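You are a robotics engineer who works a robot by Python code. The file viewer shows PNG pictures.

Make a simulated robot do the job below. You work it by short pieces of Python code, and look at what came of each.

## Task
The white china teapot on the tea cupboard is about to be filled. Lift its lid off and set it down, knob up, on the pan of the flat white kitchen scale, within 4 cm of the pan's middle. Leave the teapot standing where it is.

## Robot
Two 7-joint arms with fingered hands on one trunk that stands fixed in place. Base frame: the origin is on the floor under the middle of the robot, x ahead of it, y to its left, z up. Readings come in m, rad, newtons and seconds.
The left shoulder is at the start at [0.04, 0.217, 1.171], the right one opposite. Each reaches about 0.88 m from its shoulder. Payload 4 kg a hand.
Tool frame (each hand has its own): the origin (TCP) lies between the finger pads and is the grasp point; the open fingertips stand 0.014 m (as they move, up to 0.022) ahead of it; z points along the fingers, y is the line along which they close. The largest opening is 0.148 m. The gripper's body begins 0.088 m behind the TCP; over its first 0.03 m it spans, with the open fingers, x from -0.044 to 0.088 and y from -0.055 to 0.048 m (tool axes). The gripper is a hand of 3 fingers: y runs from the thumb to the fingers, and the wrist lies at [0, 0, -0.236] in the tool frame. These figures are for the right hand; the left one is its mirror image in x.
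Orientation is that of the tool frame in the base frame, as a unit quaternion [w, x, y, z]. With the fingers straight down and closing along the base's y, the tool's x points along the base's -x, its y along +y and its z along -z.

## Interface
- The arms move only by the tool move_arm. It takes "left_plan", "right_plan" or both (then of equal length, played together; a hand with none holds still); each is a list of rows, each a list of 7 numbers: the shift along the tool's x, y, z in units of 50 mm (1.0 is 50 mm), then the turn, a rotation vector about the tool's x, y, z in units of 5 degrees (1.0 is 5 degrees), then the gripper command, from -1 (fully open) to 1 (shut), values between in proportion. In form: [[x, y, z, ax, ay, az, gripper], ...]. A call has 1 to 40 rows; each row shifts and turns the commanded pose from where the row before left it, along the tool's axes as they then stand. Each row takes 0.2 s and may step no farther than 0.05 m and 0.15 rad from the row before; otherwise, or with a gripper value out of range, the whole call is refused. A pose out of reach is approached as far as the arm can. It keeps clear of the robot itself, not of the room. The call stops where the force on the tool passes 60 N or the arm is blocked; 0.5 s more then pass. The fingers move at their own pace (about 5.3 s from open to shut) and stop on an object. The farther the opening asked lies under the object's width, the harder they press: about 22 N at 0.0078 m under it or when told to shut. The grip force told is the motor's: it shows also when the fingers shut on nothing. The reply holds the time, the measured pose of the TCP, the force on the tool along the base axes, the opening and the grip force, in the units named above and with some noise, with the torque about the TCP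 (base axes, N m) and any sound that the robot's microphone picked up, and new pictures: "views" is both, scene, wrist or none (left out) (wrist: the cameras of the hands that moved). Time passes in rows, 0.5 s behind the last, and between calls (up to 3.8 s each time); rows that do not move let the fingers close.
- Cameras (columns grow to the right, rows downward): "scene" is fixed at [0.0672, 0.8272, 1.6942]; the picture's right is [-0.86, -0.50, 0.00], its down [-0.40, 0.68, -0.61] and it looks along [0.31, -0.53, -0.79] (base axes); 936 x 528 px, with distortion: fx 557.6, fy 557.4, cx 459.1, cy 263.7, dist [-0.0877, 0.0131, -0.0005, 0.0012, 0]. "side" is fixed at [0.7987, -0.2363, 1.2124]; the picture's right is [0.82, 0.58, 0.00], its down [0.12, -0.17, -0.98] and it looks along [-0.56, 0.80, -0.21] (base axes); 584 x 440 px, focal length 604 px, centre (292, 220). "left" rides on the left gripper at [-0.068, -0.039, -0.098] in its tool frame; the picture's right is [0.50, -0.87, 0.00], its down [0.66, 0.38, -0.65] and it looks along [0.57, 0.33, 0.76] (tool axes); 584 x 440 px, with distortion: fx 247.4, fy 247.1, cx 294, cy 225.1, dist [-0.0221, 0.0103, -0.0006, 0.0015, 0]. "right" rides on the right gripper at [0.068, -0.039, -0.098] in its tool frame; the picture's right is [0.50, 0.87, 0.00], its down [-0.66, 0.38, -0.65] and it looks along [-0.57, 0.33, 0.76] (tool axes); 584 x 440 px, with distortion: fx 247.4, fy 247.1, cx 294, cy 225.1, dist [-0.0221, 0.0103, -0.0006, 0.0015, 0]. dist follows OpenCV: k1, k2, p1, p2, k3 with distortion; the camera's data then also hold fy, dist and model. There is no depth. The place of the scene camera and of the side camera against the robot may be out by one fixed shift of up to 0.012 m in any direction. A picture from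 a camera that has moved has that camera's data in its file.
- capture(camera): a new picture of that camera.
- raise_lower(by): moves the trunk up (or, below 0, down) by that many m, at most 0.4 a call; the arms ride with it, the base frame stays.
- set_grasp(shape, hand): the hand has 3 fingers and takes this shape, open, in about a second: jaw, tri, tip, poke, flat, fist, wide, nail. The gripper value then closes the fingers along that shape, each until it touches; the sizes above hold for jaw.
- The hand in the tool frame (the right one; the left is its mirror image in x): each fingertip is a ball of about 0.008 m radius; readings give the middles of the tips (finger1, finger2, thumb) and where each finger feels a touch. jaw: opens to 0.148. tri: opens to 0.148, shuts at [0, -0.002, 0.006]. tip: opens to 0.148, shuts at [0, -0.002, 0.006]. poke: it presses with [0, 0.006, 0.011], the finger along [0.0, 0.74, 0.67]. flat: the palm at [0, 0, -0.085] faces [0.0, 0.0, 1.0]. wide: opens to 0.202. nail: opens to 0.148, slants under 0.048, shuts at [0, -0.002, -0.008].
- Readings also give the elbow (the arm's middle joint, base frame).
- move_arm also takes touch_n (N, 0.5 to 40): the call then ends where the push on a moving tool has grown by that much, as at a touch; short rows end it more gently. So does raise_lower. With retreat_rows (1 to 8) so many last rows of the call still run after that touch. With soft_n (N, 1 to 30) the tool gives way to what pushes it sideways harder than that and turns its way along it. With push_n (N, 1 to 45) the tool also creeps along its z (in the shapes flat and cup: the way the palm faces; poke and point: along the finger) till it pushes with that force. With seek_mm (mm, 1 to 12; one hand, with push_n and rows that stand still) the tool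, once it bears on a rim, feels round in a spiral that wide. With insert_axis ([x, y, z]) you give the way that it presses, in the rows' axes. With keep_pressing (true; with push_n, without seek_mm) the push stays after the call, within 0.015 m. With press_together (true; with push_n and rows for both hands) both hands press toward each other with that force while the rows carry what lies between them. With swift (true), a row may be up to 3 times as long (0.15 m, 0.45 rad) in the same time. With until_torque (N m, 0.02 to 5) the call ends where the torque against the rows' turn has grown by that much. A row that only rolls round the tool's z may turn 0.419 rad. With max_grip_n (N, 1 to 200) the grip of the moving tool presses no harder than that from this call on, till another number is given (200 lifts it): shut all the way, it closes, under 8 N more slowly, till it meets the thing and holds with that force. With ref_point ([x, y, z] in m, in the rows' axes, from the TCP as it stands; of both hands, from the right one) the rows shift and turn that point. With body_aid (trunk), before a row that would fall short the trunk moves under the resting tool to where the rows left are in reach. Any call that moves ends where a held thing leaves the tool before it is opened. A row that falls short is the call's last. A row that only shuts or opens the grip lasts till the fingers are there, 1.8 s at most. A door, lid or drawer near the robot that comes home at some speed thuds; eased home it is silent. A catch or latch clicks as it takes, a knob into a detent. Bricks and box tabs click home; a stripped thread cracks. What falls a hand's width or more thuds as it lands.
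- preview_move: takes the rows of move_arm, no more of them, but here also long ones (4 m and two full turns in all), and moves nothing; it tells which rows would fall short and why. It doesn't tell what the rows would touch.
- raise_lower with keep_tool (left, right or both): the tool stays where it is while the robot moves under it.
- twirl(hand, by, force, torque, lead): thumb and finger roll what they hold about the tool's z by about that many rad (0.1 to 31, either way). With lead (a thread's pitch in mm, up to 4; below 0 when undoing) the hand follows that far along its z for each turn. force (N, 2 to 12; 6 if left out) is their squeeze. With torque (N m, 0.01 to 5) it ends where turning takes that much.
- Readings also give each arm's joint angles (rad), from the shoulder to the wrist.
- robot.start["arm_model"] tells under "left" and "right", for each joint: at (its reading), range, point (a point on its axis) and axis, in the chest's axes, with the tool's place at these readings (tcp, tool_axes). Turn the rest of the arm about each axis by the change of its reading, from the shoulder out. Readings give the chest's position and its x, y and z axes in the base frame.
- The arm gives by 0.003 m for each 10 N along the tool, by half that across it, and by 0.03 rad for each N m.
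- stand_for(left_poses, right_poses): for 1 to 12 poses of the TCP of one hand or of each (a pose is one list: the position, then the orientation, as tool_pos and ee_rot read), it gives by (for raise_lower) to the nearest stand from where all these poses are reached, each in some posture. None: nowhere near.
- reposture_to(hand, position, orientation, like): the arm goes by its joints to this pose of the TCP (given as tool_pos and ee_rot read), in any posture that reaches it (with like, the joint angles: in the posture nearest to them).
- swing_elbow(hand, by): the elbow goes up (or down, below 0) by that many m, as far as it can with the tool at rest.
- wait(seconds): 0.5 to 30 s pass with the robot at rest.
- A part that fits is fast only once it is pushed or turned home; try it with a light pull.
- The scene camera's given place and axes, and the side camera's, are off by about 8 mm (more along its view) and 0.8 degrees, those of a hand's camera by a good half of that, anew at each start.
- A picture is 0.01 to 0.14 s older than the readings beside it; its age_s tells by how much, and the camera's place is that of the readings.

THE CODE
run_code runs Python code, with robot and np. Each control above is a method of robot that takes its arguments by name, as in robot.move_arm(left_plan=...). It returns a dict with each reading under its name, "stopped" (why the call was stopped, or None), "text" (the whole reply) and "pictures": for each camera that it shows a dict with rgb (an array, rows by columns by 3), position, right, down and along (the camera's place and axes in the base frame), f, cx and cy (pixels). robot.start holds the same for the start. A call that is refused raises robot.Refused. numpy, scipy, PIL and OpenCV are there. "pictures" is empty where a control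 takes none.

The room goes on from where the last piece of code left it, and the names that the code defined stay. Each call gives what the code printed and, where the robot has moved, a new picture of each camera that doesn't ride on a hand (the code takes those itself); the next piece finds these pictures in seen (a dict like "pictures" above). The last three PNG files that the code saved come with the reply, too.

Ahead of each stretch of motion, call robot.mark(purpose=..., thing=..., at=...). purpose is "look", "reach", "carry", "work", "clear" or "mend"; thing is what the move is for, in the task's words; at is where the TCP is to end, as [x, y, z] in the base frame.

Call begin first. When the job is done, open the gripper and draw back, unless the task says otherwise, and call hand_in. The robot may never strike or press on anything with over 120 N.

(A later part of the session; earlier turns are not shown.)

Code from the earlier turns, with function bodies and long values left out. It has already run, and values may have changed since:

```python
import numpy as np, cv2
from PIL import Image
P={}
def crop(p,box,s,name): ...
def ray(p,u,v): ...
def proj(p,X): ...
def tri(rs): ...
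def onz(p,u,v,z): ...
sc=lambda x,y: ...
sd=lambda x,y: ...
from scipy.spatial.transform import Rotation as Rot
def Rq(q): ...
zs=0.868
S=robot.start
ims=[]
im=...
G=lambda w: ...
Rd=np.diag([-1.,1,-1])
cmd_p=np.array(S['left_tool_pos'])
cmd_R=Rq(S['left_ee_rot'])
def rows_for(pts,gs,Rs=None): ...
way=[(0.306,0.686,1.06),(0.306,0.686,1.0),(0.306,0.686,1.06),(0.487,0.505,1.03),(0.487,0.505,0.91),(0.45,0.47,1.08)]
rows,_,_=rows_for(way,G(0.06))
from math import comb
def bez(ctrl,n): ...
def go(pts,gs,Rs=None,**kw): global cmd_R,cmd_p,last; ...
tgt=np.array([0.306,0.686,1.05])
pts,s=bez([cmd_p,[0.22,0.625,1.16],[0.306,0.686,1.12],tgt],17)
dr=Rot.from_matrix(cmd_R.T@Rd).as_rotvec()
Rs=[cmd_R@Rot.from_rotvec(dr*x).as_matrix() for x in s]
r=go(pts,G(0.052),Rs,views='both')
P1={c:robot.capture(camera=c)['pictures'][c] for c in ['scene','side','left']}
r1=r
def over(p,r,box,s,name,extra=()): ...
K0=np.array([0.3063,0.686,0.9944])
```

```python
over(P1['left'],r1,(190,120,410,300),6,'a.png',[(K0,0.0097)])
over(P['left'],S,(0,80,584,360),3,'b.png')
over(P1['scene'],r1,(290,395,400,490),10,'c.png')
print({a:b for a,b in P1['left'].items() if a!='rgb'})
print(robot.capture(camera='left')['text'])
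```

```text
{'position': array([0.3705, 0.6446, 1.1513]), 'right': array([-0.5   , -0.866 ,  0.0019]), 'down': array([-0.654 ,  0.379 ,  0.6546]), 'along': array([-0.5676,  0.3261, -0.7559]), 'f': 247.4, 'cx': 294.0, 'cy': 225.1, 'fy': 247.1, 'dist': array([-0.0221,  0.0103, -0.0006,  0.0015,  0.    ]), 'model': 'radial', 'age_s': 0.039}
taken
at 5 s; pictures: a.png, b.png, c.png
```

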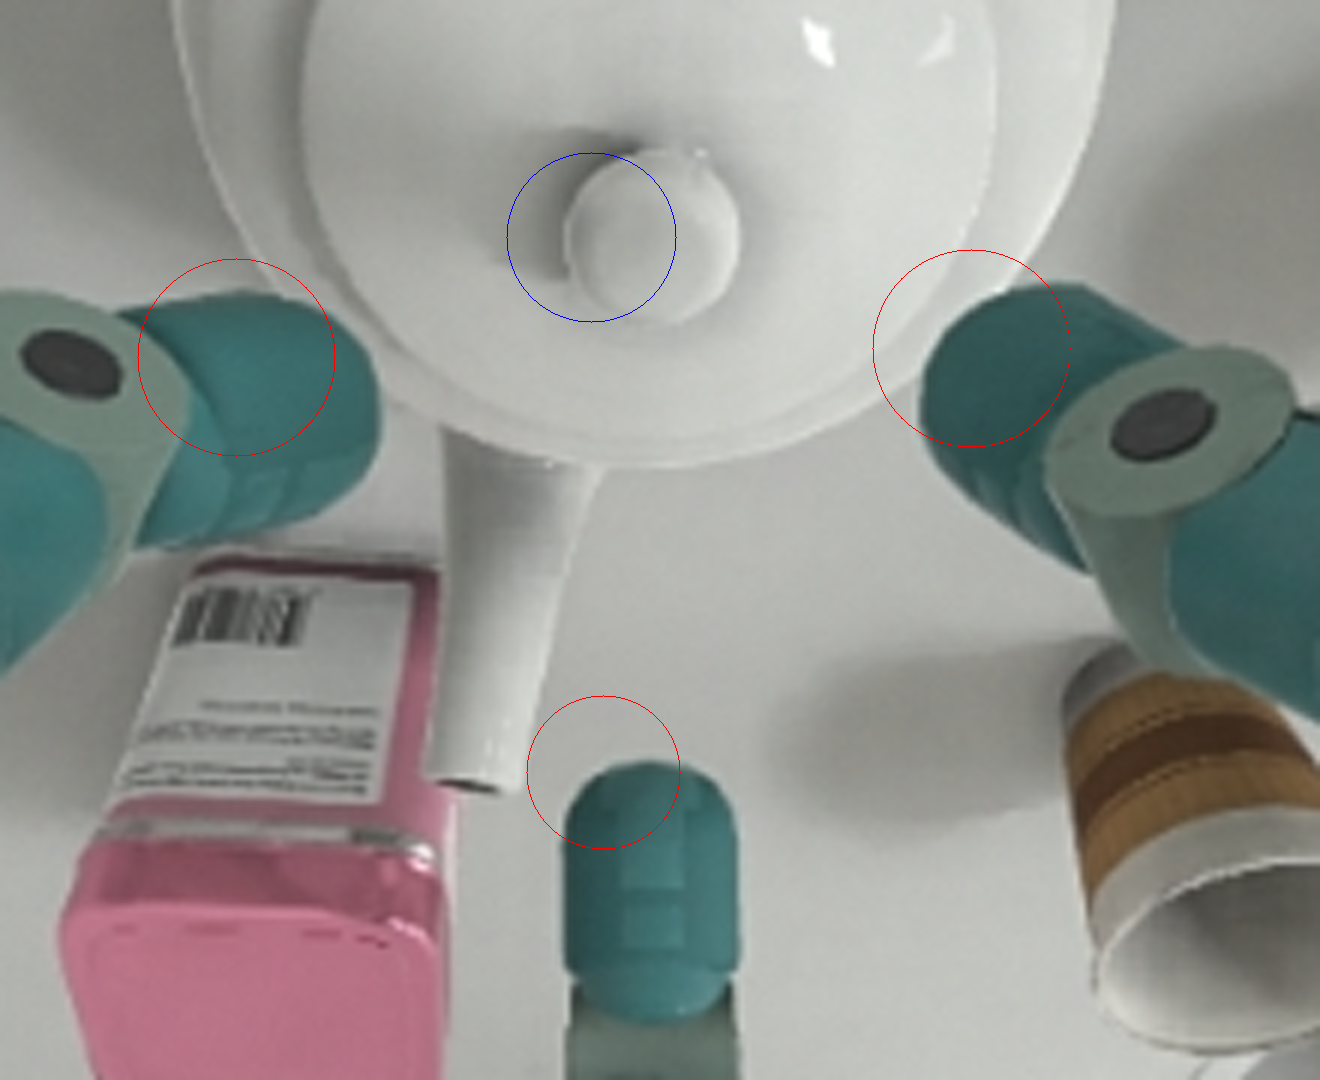

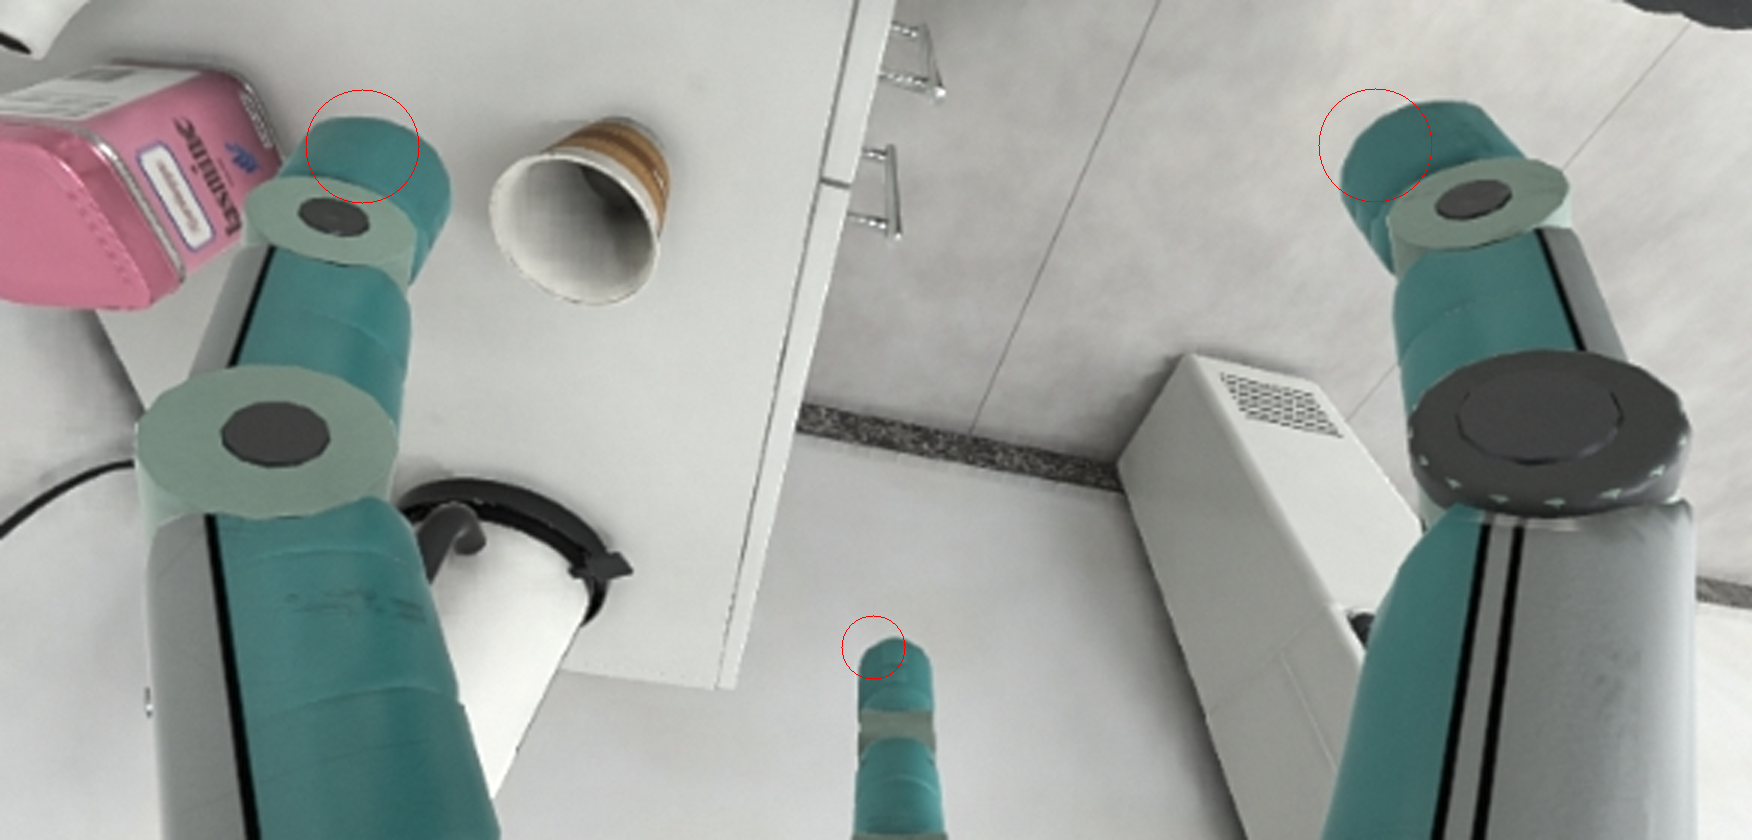

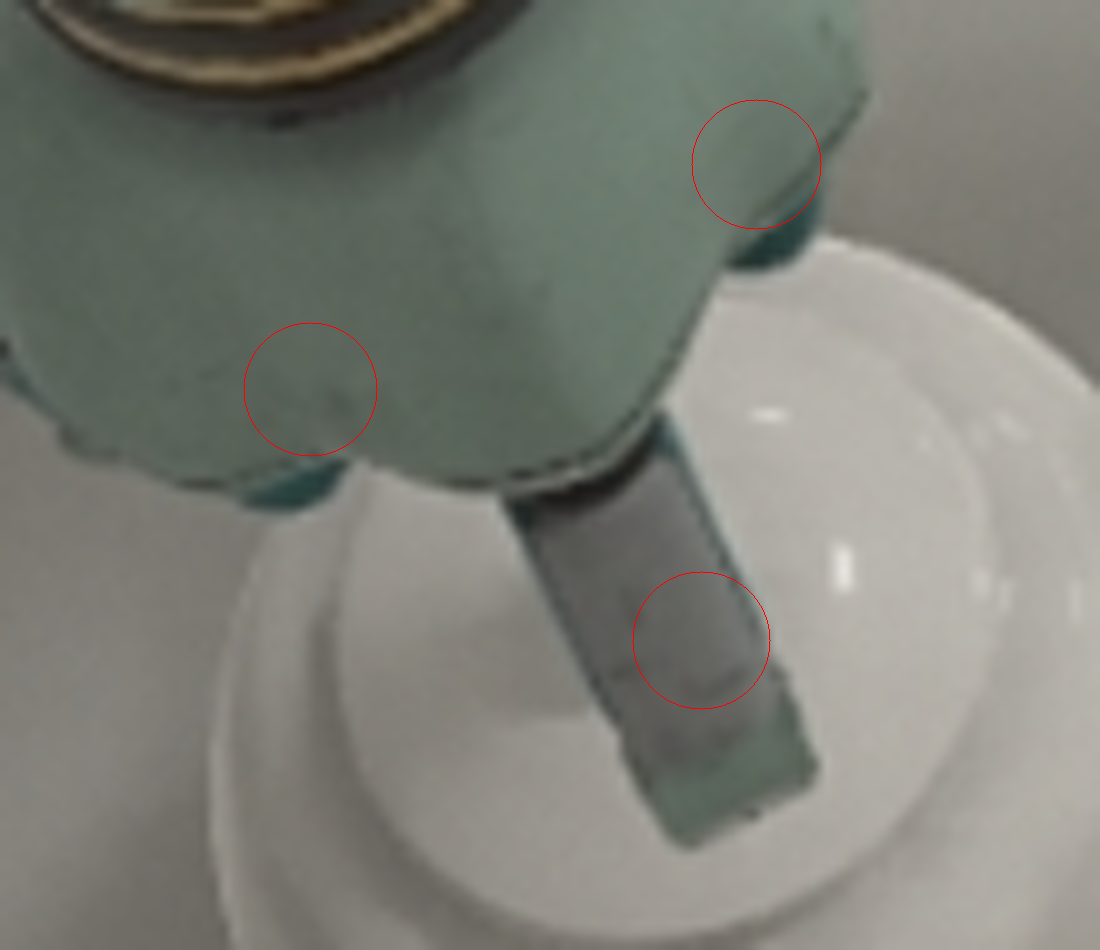

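```python
hk=np.array([190+653.5/6-.5,120+237.5/6-.5])-[7.5,8.0]
sk=np.array(sc(374,755))-[-1.2,4.5]
dk=np.array(sd(333,133))-[0.2,0.4]
rs=[ray(P1['left'],*hk),ray(P1['scene'],*sk),ray(P1['side'],*dk)]
print(tri(rs),tri(rs[:2]),tri(rs[1:]),tri([rs[0],rs[2]]),sep='\n')
print(cmd_p,r1['left_tool_pos'])
```

```text
(array([0.30915835, 0.68090253, 0.99553808]), [0.0015527330803910353, 0.0010007857907929061, 0.0009046241886951655])
(array([0.30940996, 0.6809532 , 0.99314338]), [0.0008664113478119988, 0.0008664113478118869])
(array([0.30820841, 0.68098534, 0.99614356]), [0.0003118383434342709, 0.00031183834343437175])
(array([0.30996447, 0.68059278, 0.99617548]), [0.00109106681668697, 0.0010910668166868118])
[0.306 0.686 1.05 ] [0.3039, 0.685, 1.0516]
at 5 s; pictures: none, as the robot has not moved
```

```python
K1=np.array([0.309,0.681,0.9955])
off=cmd_p-np.array(r1['left_tool_pos'])
tgt=np.array([0.309,0.681,0.9995])
pts,s=bez([cmd_p,tgt+off+[0,0,0.03],tgt+off],8)
robot.mark(purpose='reach',thing="the teapot's lid",at=tgt.tolist())
r2=go(pts,G(0.038),views='both')
def look(r,extra=(),sidebox=(310,160,430,270),scenebox=(230,300,470,528)):
    Q={c:robot.capture(camera=c)['pictures'][c] for c in ['scene','side','left']}
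    over(Q['left'],r,(150,80,450,340),4,'a.png',extra)
    over(Q['side'],r,sidebox,8,'b.png',extra)
    return Q
P2=look(r2,[(K1,0.0097)])
```

```text
time_s: 6.8
left_tool_pos: [0.3092, 0.6804, 1.0002]
left_ee_rot: [-0.001, 0.0, 1.0, -0.001]
left_force: [0.3, 0.2, 0.2]
left_moment: [0.02, 0.0, 0.01]
left_grip_width: 0.0378
left_gripper_force: 0.1
left_shape: jaw
left_fingertips: [[-0.0232, 0.0131, 0.0056], [0.0233, 0.0127, 0.0064], [-0.0002, -0.0264, 0.0058]]
left_joint angles: [1.482, 0.499, 1.257, 1.382, 0.777, 2.45, 1.923]
left_elbow: [0.3454, 0.4197, 1.1504]
left joints allow a turn about the tool's z of: [6.283, -1.222]
trunk travel left (down, up): [-0.341, 0.164]
chest position: [0.0044, 0.003, 1.1693]
chest axes: [[1.0, 0.0, -0.0042], [0.0, 1.0, -0.0023], [0.0042, 0.0023, 1.0]]
at 7 s; pictures: scene, side, a.png, b.png
```

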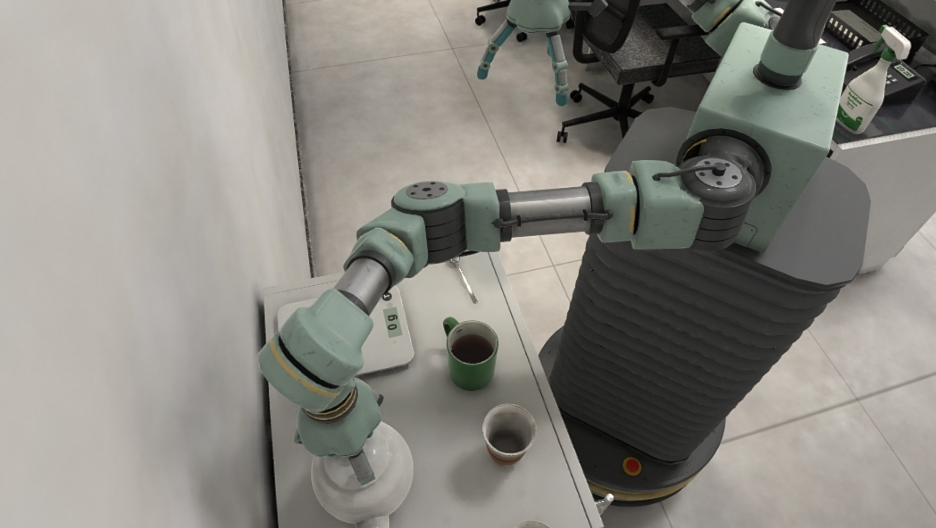

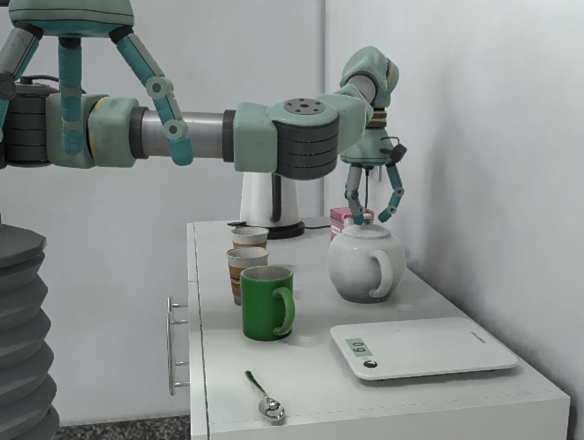

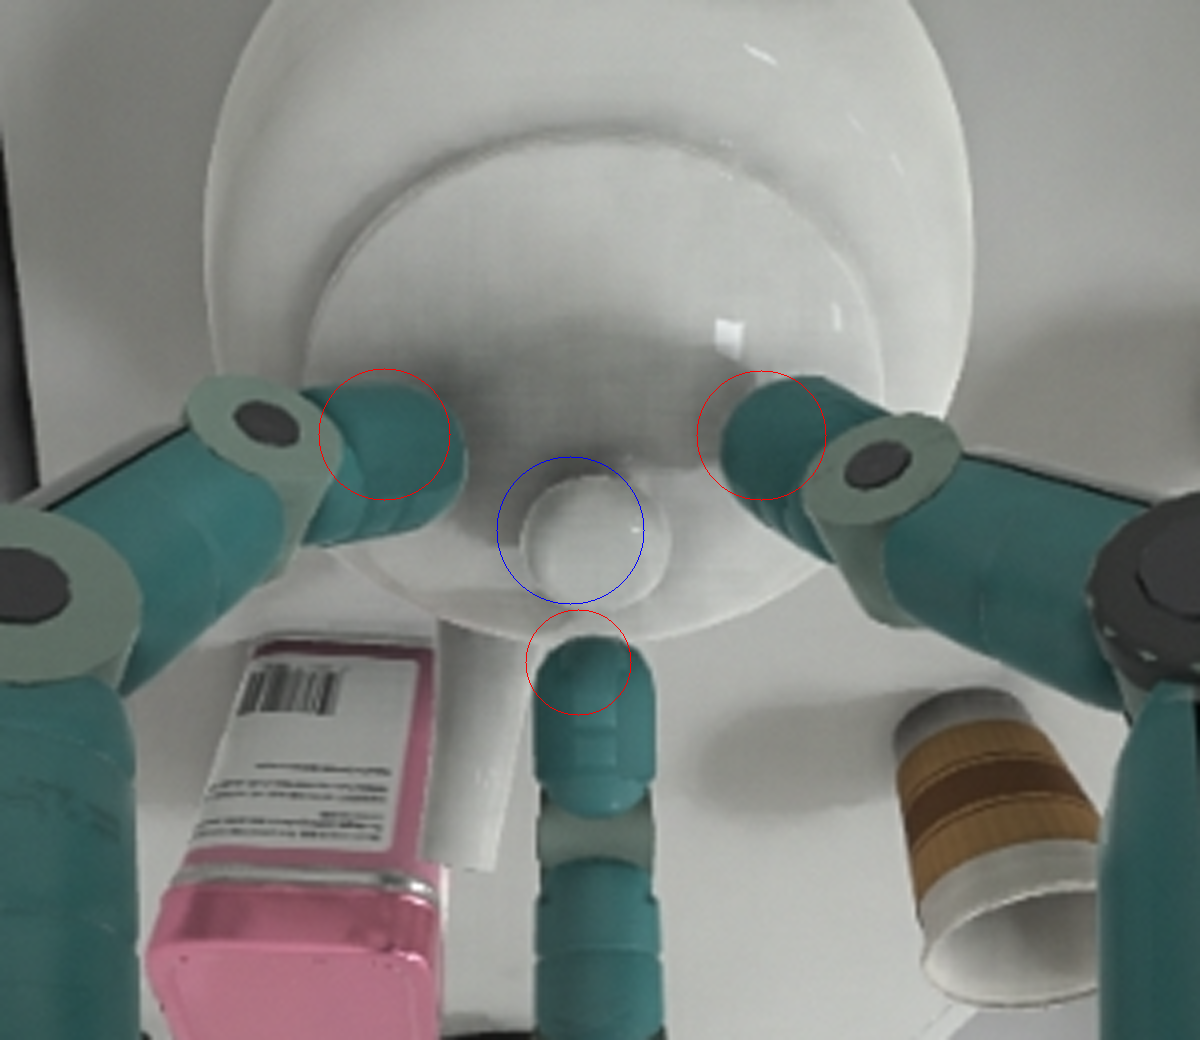

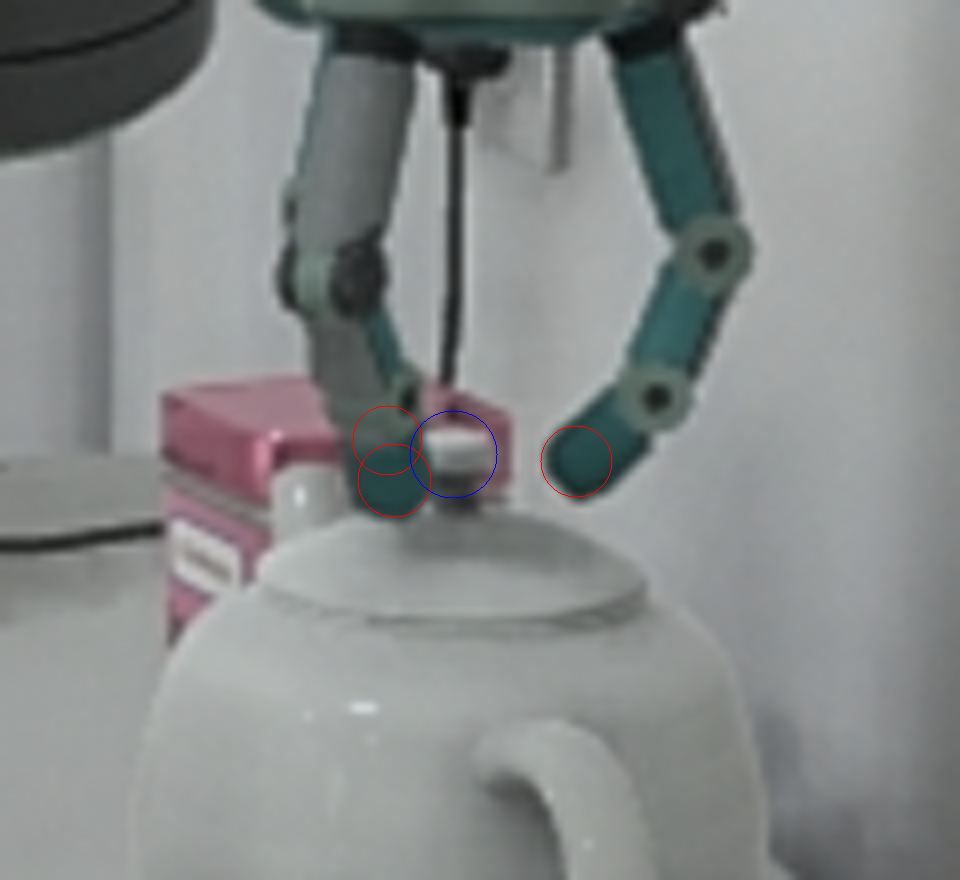

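```python
pts=[cmd_p+[0,0,-0.0015]]*3
r3=go(pts,1.0,max_grip_n=12,views='both')
P3=look(r3,[(K1,0.0097)])
```

```text
time_s: 8.1
left_tool_pos: [0.3101, 0.6814, 0.9991]
left_ee_rot: [-0.001, -0.001, 1.0, -0.001]
left_force: [-0.4, 0.0, 1.6]
left_mean force: [0.17, -0.44, 0.34]
left_moment: [-0.02, 0.01, -0.01]
left_grip_width: 0.0154
left_gripper_force: 11.9
left_shape: jaw
left_fingertips: [[-0.0142, 0.0081, 0.0059], [0.0146, 0.0083, 0.0059], [0.0003, -0.0148, 0.0064]]
left_touch: [[-0.0088, 0.005, 0.0061], [0.0092, 0.0054, 0.006], [-0.0004, -0.0093, 0.0058]]
left_joint angles: [1.48, 0.499, 1.257, 1.381, 0.78, 2.452, 1.925]
left_elbow: [0.3451, 0.4169, 1.1515]
left joints allow a turn about the tool's z of: [6.283, -1.222]
trunk travel left (down, up): [-0.341, 0.164]
chest position: [0.0043, 0.003, 1.1693]
chest axes: [[1.0, 0.0, -0.0042], [0.0, 1.0, -0.0023], [0.0042, 0.0023, 1.0]]
at 8 s; pictures: scene, side, a.png, b.png
```

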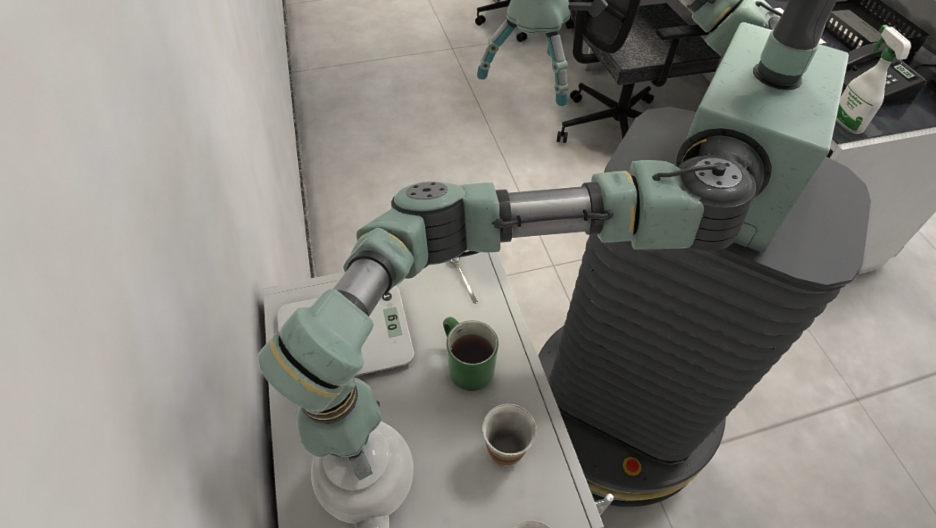

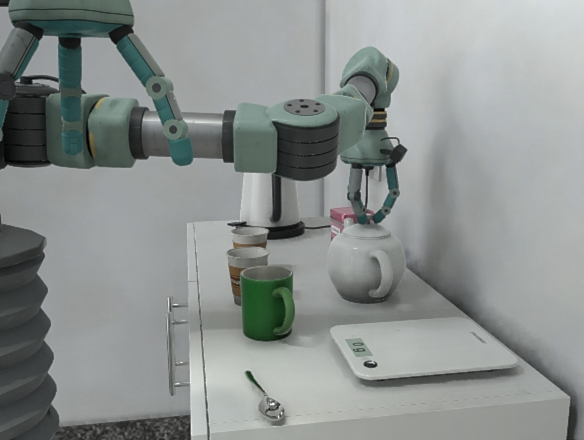

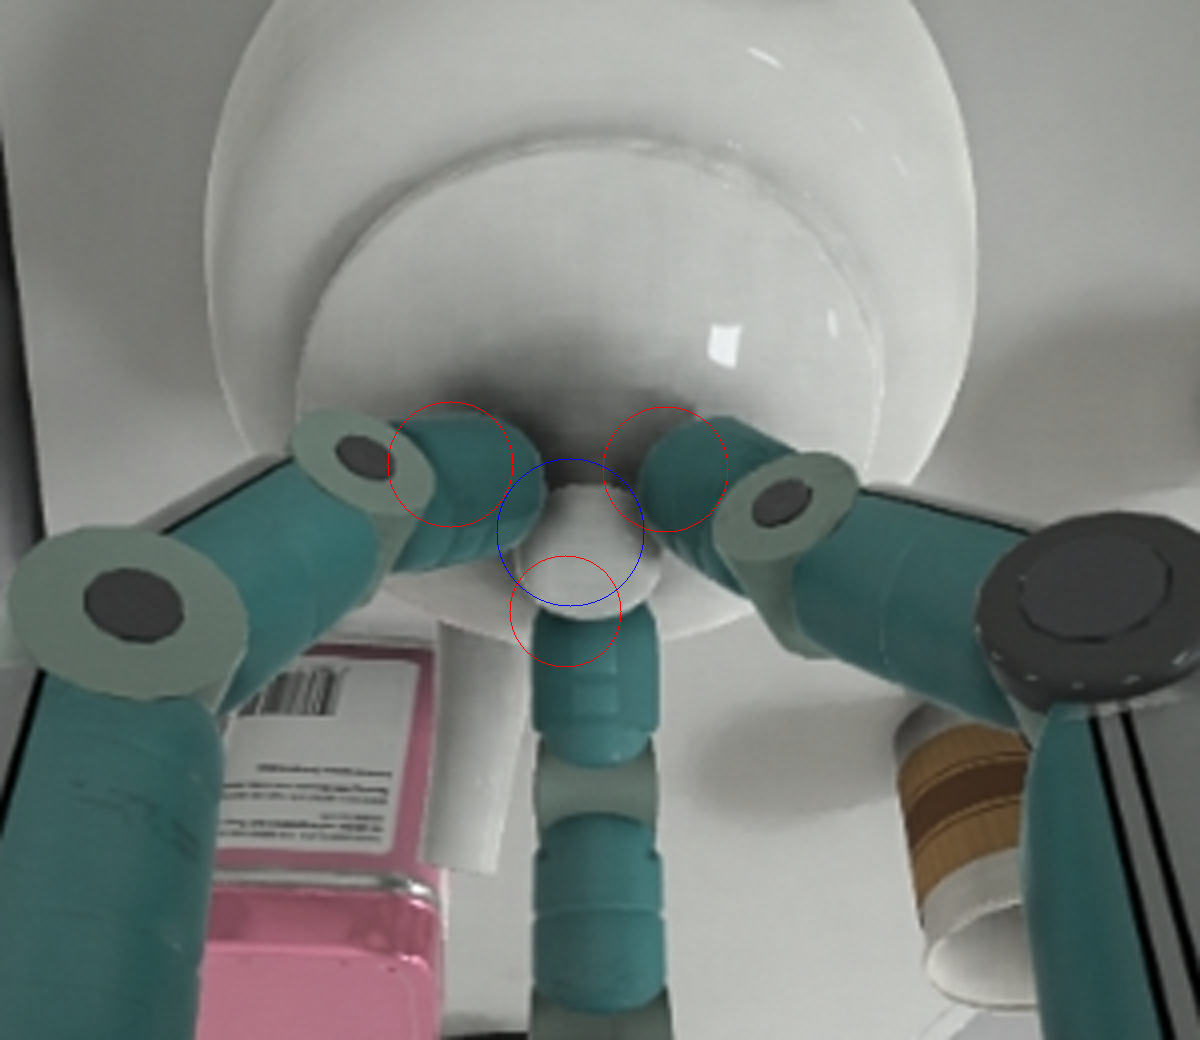

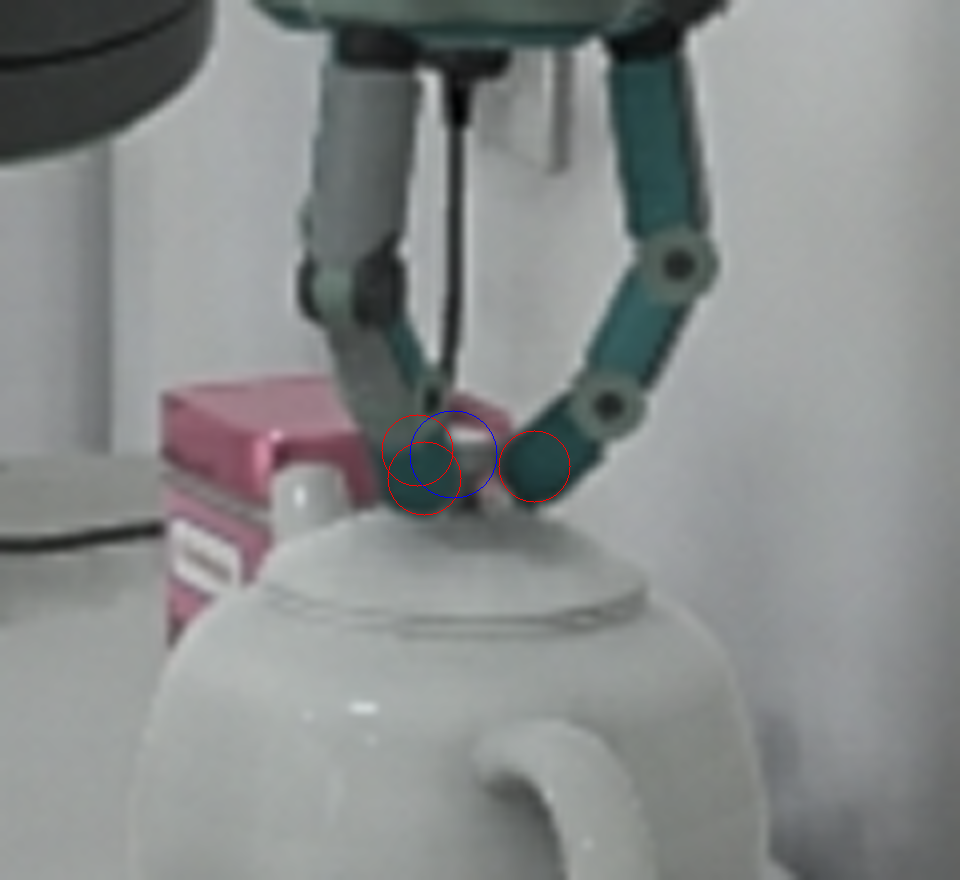

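```python
tgt=cmd_p+[0,0,0.05]
robot.mark(purpose='carry',thing="the teapot's lid",at=(tgt-off).tolist())
pts,s=bez([cmd_p,tgt],8)
r4=go(pts,1.0,views='both')
P4=look(r4,sidebox=(310,150,430,260))
```

```text
time_s: 10.4
left_tool_pos: [0.3079, 0.6808, 1.0481]
left_ee_rot: [-0.001, -0.001, 1.0, -0.001]
left_force: [0.3, 0.6, -0.5]
left_moment: [-0.02, -0.03, 0.01]
left_grip_width: 0.0151
left_gripper_force: 11.6
left_shape: jaw
left_fingertips: [[-0.0137, 0.0082, 0.0049], [0.0128, 0.0078, 0.0045], [0.0002, -0.0138, 0.006]]
left_touch: [[-0.0094, 0.0045, 0.0049], [0.0083, 0.0052, 0.005], [0.0009, -0.0078, 0.0063]]
left_joint angles: [1.621, 0.504, 1.206, 1.337, 0.651, 2.466, 1.913]
left_elbow: [0.3463, 0.4184, 1.1943]
left joints allow a turn about the tool's z of: [6.283, -1.396]
trunk travel left (down, up): [-0.341, 0.164]
chest position: [0.0045, 0.0031, 1.1693]
chest axes: [[1.0, 0.0, -0.0043], [0.0, 1.0, -0.0024], [0.0043, 0.0024, 1.0]]
at 10 s; pictures: scene, side, a.png, b.png
```

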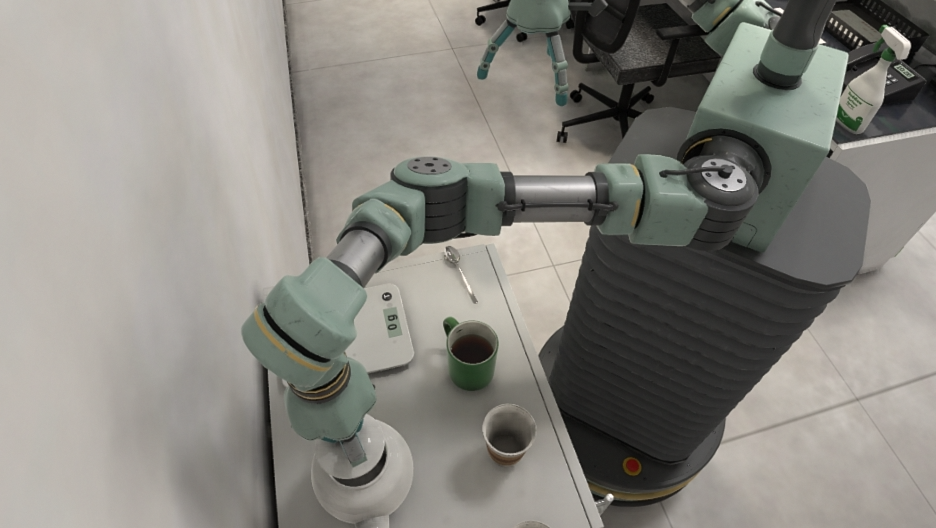

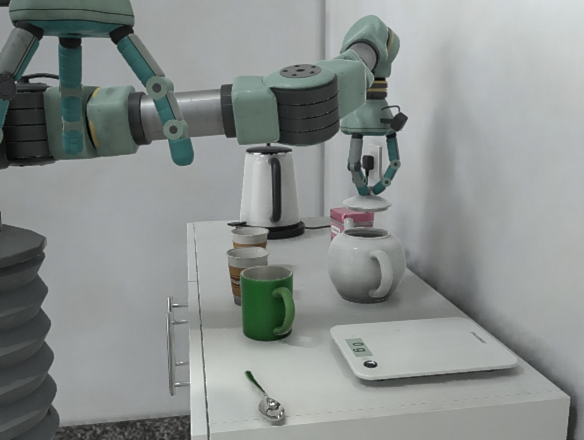

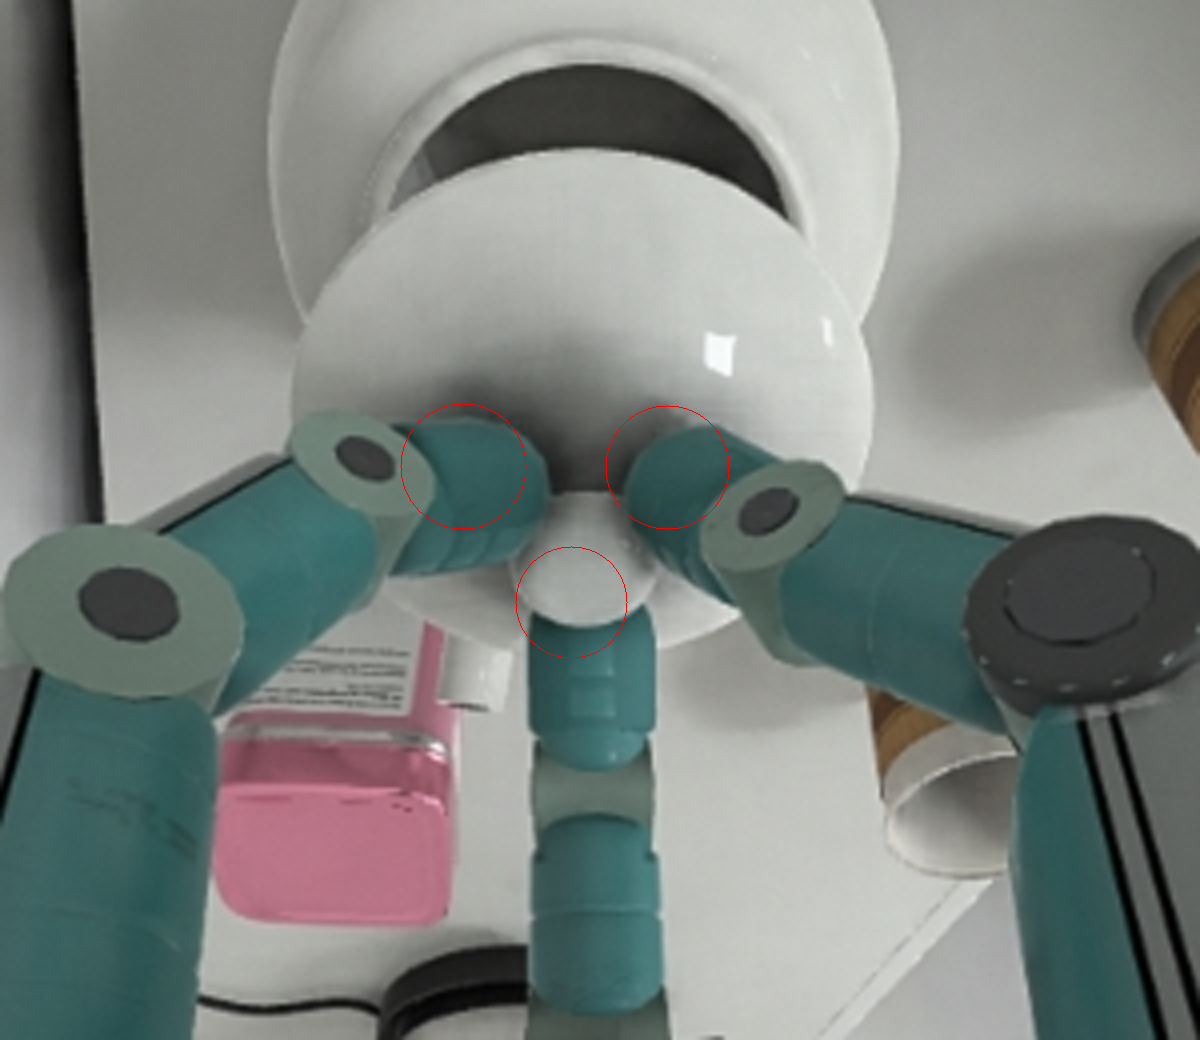

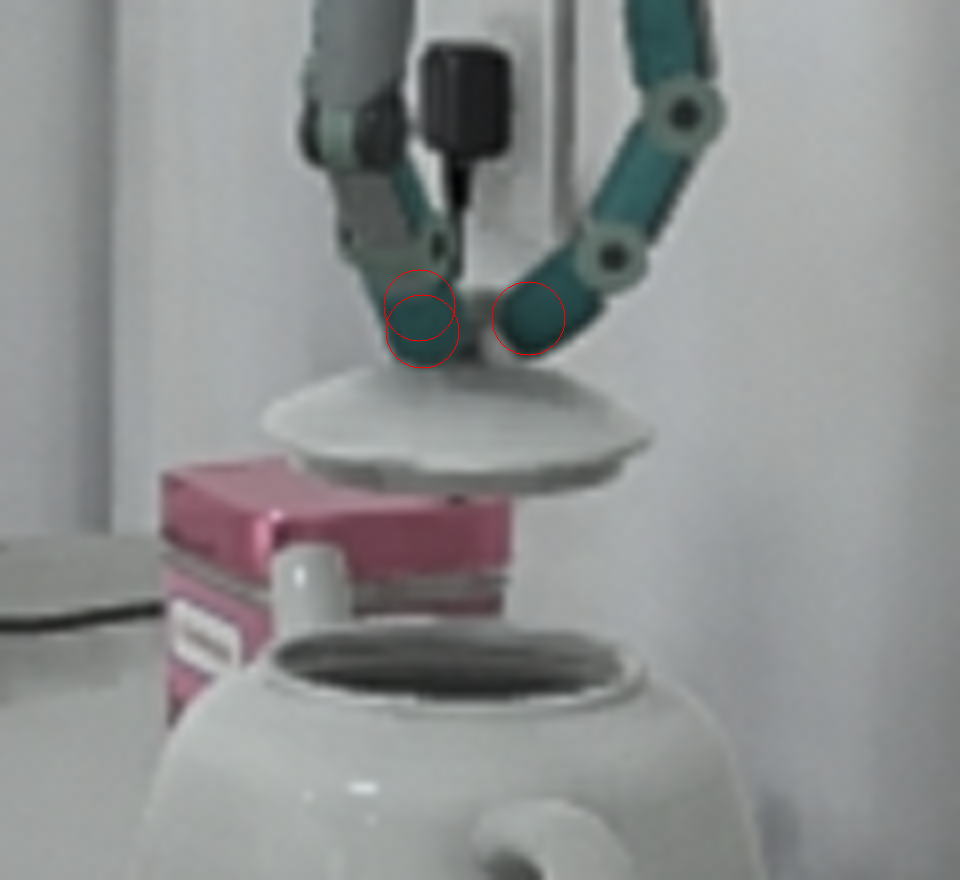

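```python
tgt=np.array([0.494,0.504,0.922])
e=tgt+off
c1=cmd_p+(e-cmd_p)*0.7;c1[2]=cmd_p[2]+0.008
pts,s=bez([cmd_p,c1,e+[0,0,0.11],e],16)
for q in pts: print(np.linalg.norm((q-cmd_p)[:2]).round(3),(q[2]-0.039).round(3),end=' | ')
print(robot.preview_move(left_plan=rows_for(pts,1.0)[0])['text'])
robot.mark(purpose='carry',thing="the teapot's lid",at=[0.494,0.504,0.908])
r5=go(pts,1.0,views='both')
P5=look(r5,sidebox=(360,260,490,380))
over(P5['left'],r5,(0,0,584,440),2,'a.png')
```

```text
0.003 1.008 | 0.013 1.008 | 0.028 1.008 | 0.048 1.009 | 0.073 1.009 | 0.102 1.008 | 0.132 1.005 | 0.164 0.999 | 0.194 0.989 | 0.221 0.973 | 0.239 0.952 | 0.25 0.929 | 0.254 0.909 | 0.256 0.894 | 0.256 0.885 | 0.256 0.881 | every row is in reach
left fingertips at the last pose, as now bent (base frame): [[0.508, 0.512, 0.918], [0.481, 0.512, 0.918], [0.494, 0.49, 0.917]]
time_s: 14.0
left_tool_pos: [0.494, 0.5026, 0.9239]
left_ee_rot: [-0.001, -0.001, 1.0, -0.001]
left_force: [-0.3, -0.4, -0.7]
left_moment: [0.0, 0.01, -0.01]
left_grip_width: 0.0151
left_gripper_force: 12.0
left_shape: jaw
left_fingertips: [[-0.0137, 0.0082, 0.0049], [0.0128, 0.0078, 0.0045], [0.0002, -0.0138, 0.006]]
left_touch: [[-0.0091, 0.0046, 0.0051], [0.0089, 0.0048, 0.0044], [-0.0002, -0.0084, 0.0068]]
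left_joint angles: [1.267, 0.031, 1.134, 1.408, 0.974, 2.515, 2.421]
left_elbow: [0.3926, 0.2557, 1.0725]
left joints allow a turn about the tool's z of: [6.283, -0.698]
trunk travel left (down, up): [-0.341, 0.164]
chest position: [0.0056, 0.0012, 1.1695]
chest axes: [[1.0, 0.0, -0.0049], [0.0, 1.0, -0.0015], [0.0049, 0.0015, 1.0]]
at 14 s; pictures: scene, side, b.png, a.png
```

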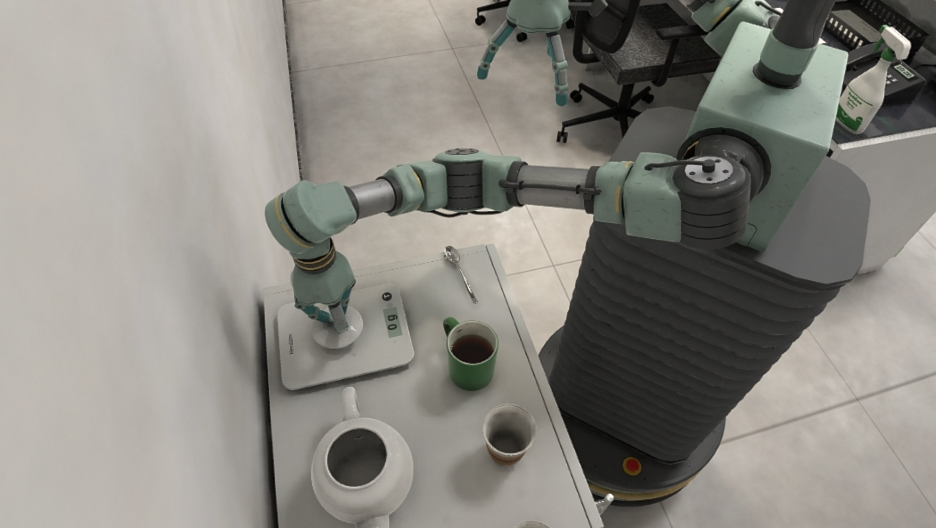

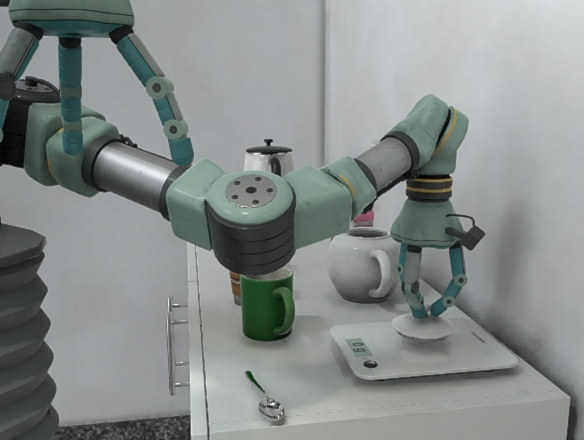

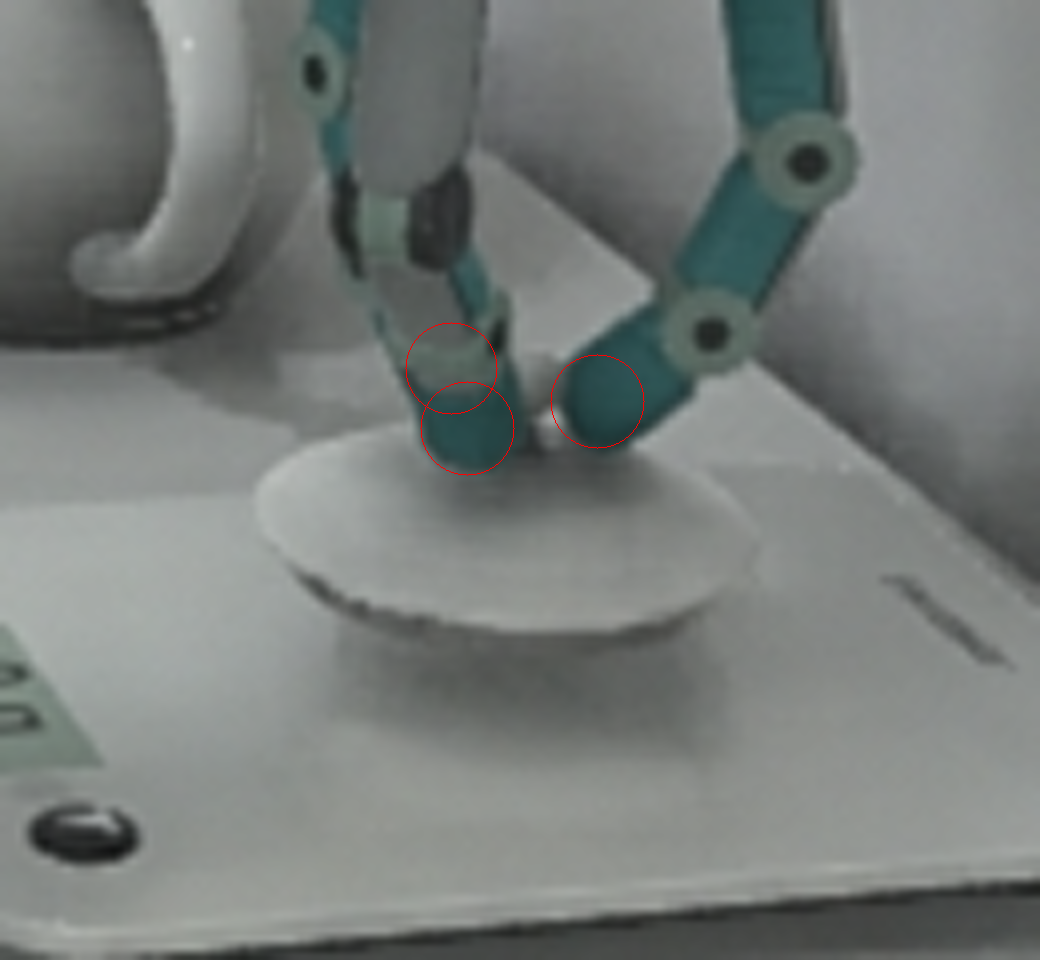

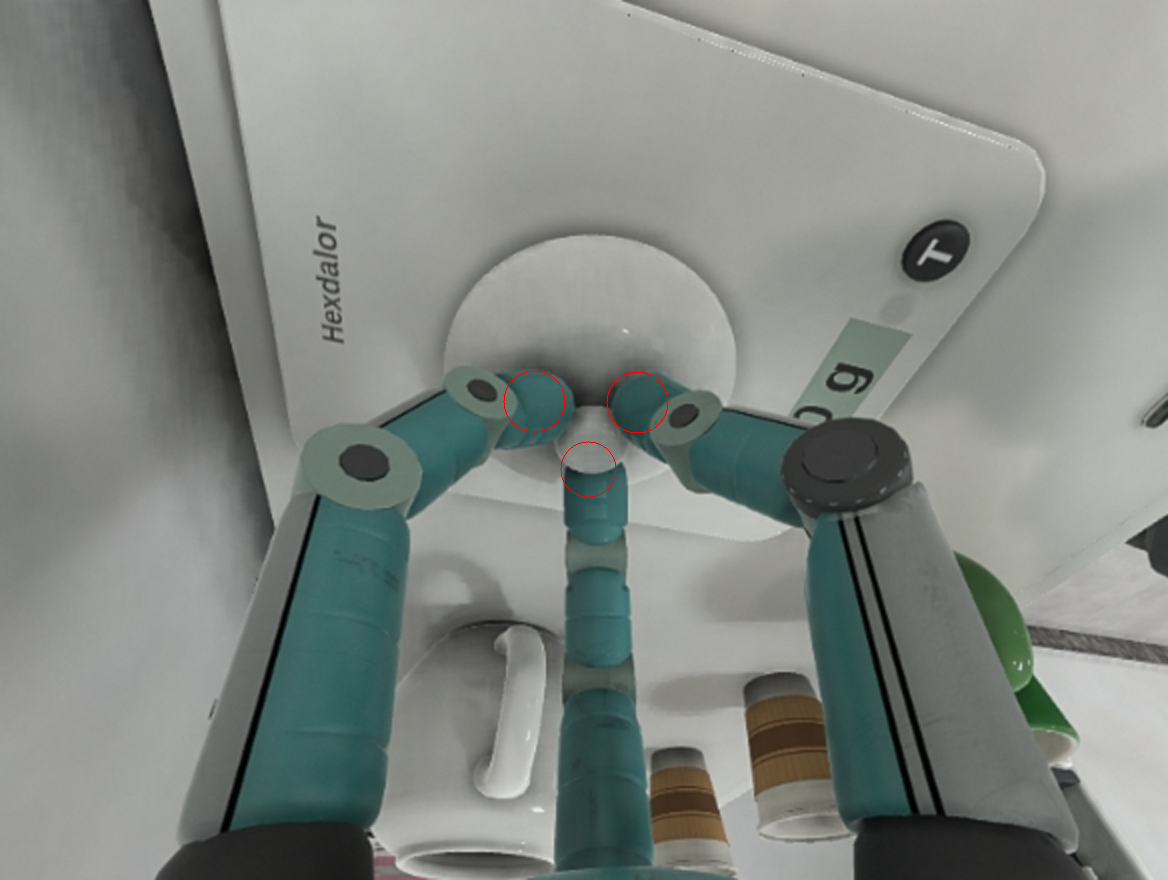

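```python
dz=np.cumsum([0.003,0.004,0.003,0.002]+[0.0015]*7)
pts=[cmd_p-[0,0,d] for d in dz]
r6=go(pts,1.0,touch_n=2.0,views='both')
P6=look(r6,sidebox=(360,260,490,380))
over(P6['left'],r6,(0,0,584,440),2,'a.png')
crop(P6['scene'],(260,260,440,400),6,'c.png')
```

```text
time_s: 16.5
left_tool_pos: [0.4937, 0.5031, 0.9067]
left_ee_rot: [-0.001, 0.0, 1.0, -0.001]
left_force: [0.4, 0.8, -0.1]
left_moment: [-0.03, 0.06, 0.0]
left_grip_width: 0.0157
left_gripper_force: 11.7
left_shape: jaw
left_fingertips: [[-0.0126, 0.0066, 0.0046], [0.0128, 0.0078, 0.0045], [0.0002, -0.0138, 0.006]]
left_touch: [[-0.0088, 0.0043, 0.005], [0.0087, 0.005, 0.0049], [0.0005, -0.0089, 0.0061]]
left_joint angles: [1.222, 0.038, 1.122, 1.403, 1.026, 2.517, 2.438]
left_elbow: [0.3884, 0.2606, 1.0582]
left joints allow a turn about the tool's z of: [6.283, -0.698]
trunk travel left (down, up): [-0.342, 0.164]
chest position: [0.0056, 0.001, 1.1695]
chest axes: [[1.0, 0.0, -0.0049], [0.0, 1.0, -0.0013], [0.0049, 0.0013, 1.0]]
stopped in row 10 (left hand): the force on the tool changed by as much as was asked; the commanded pose now lies on the row's line, as far along as the tool got
at 16 s; pictures: scene, side, b.png, a.png, c.png
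```

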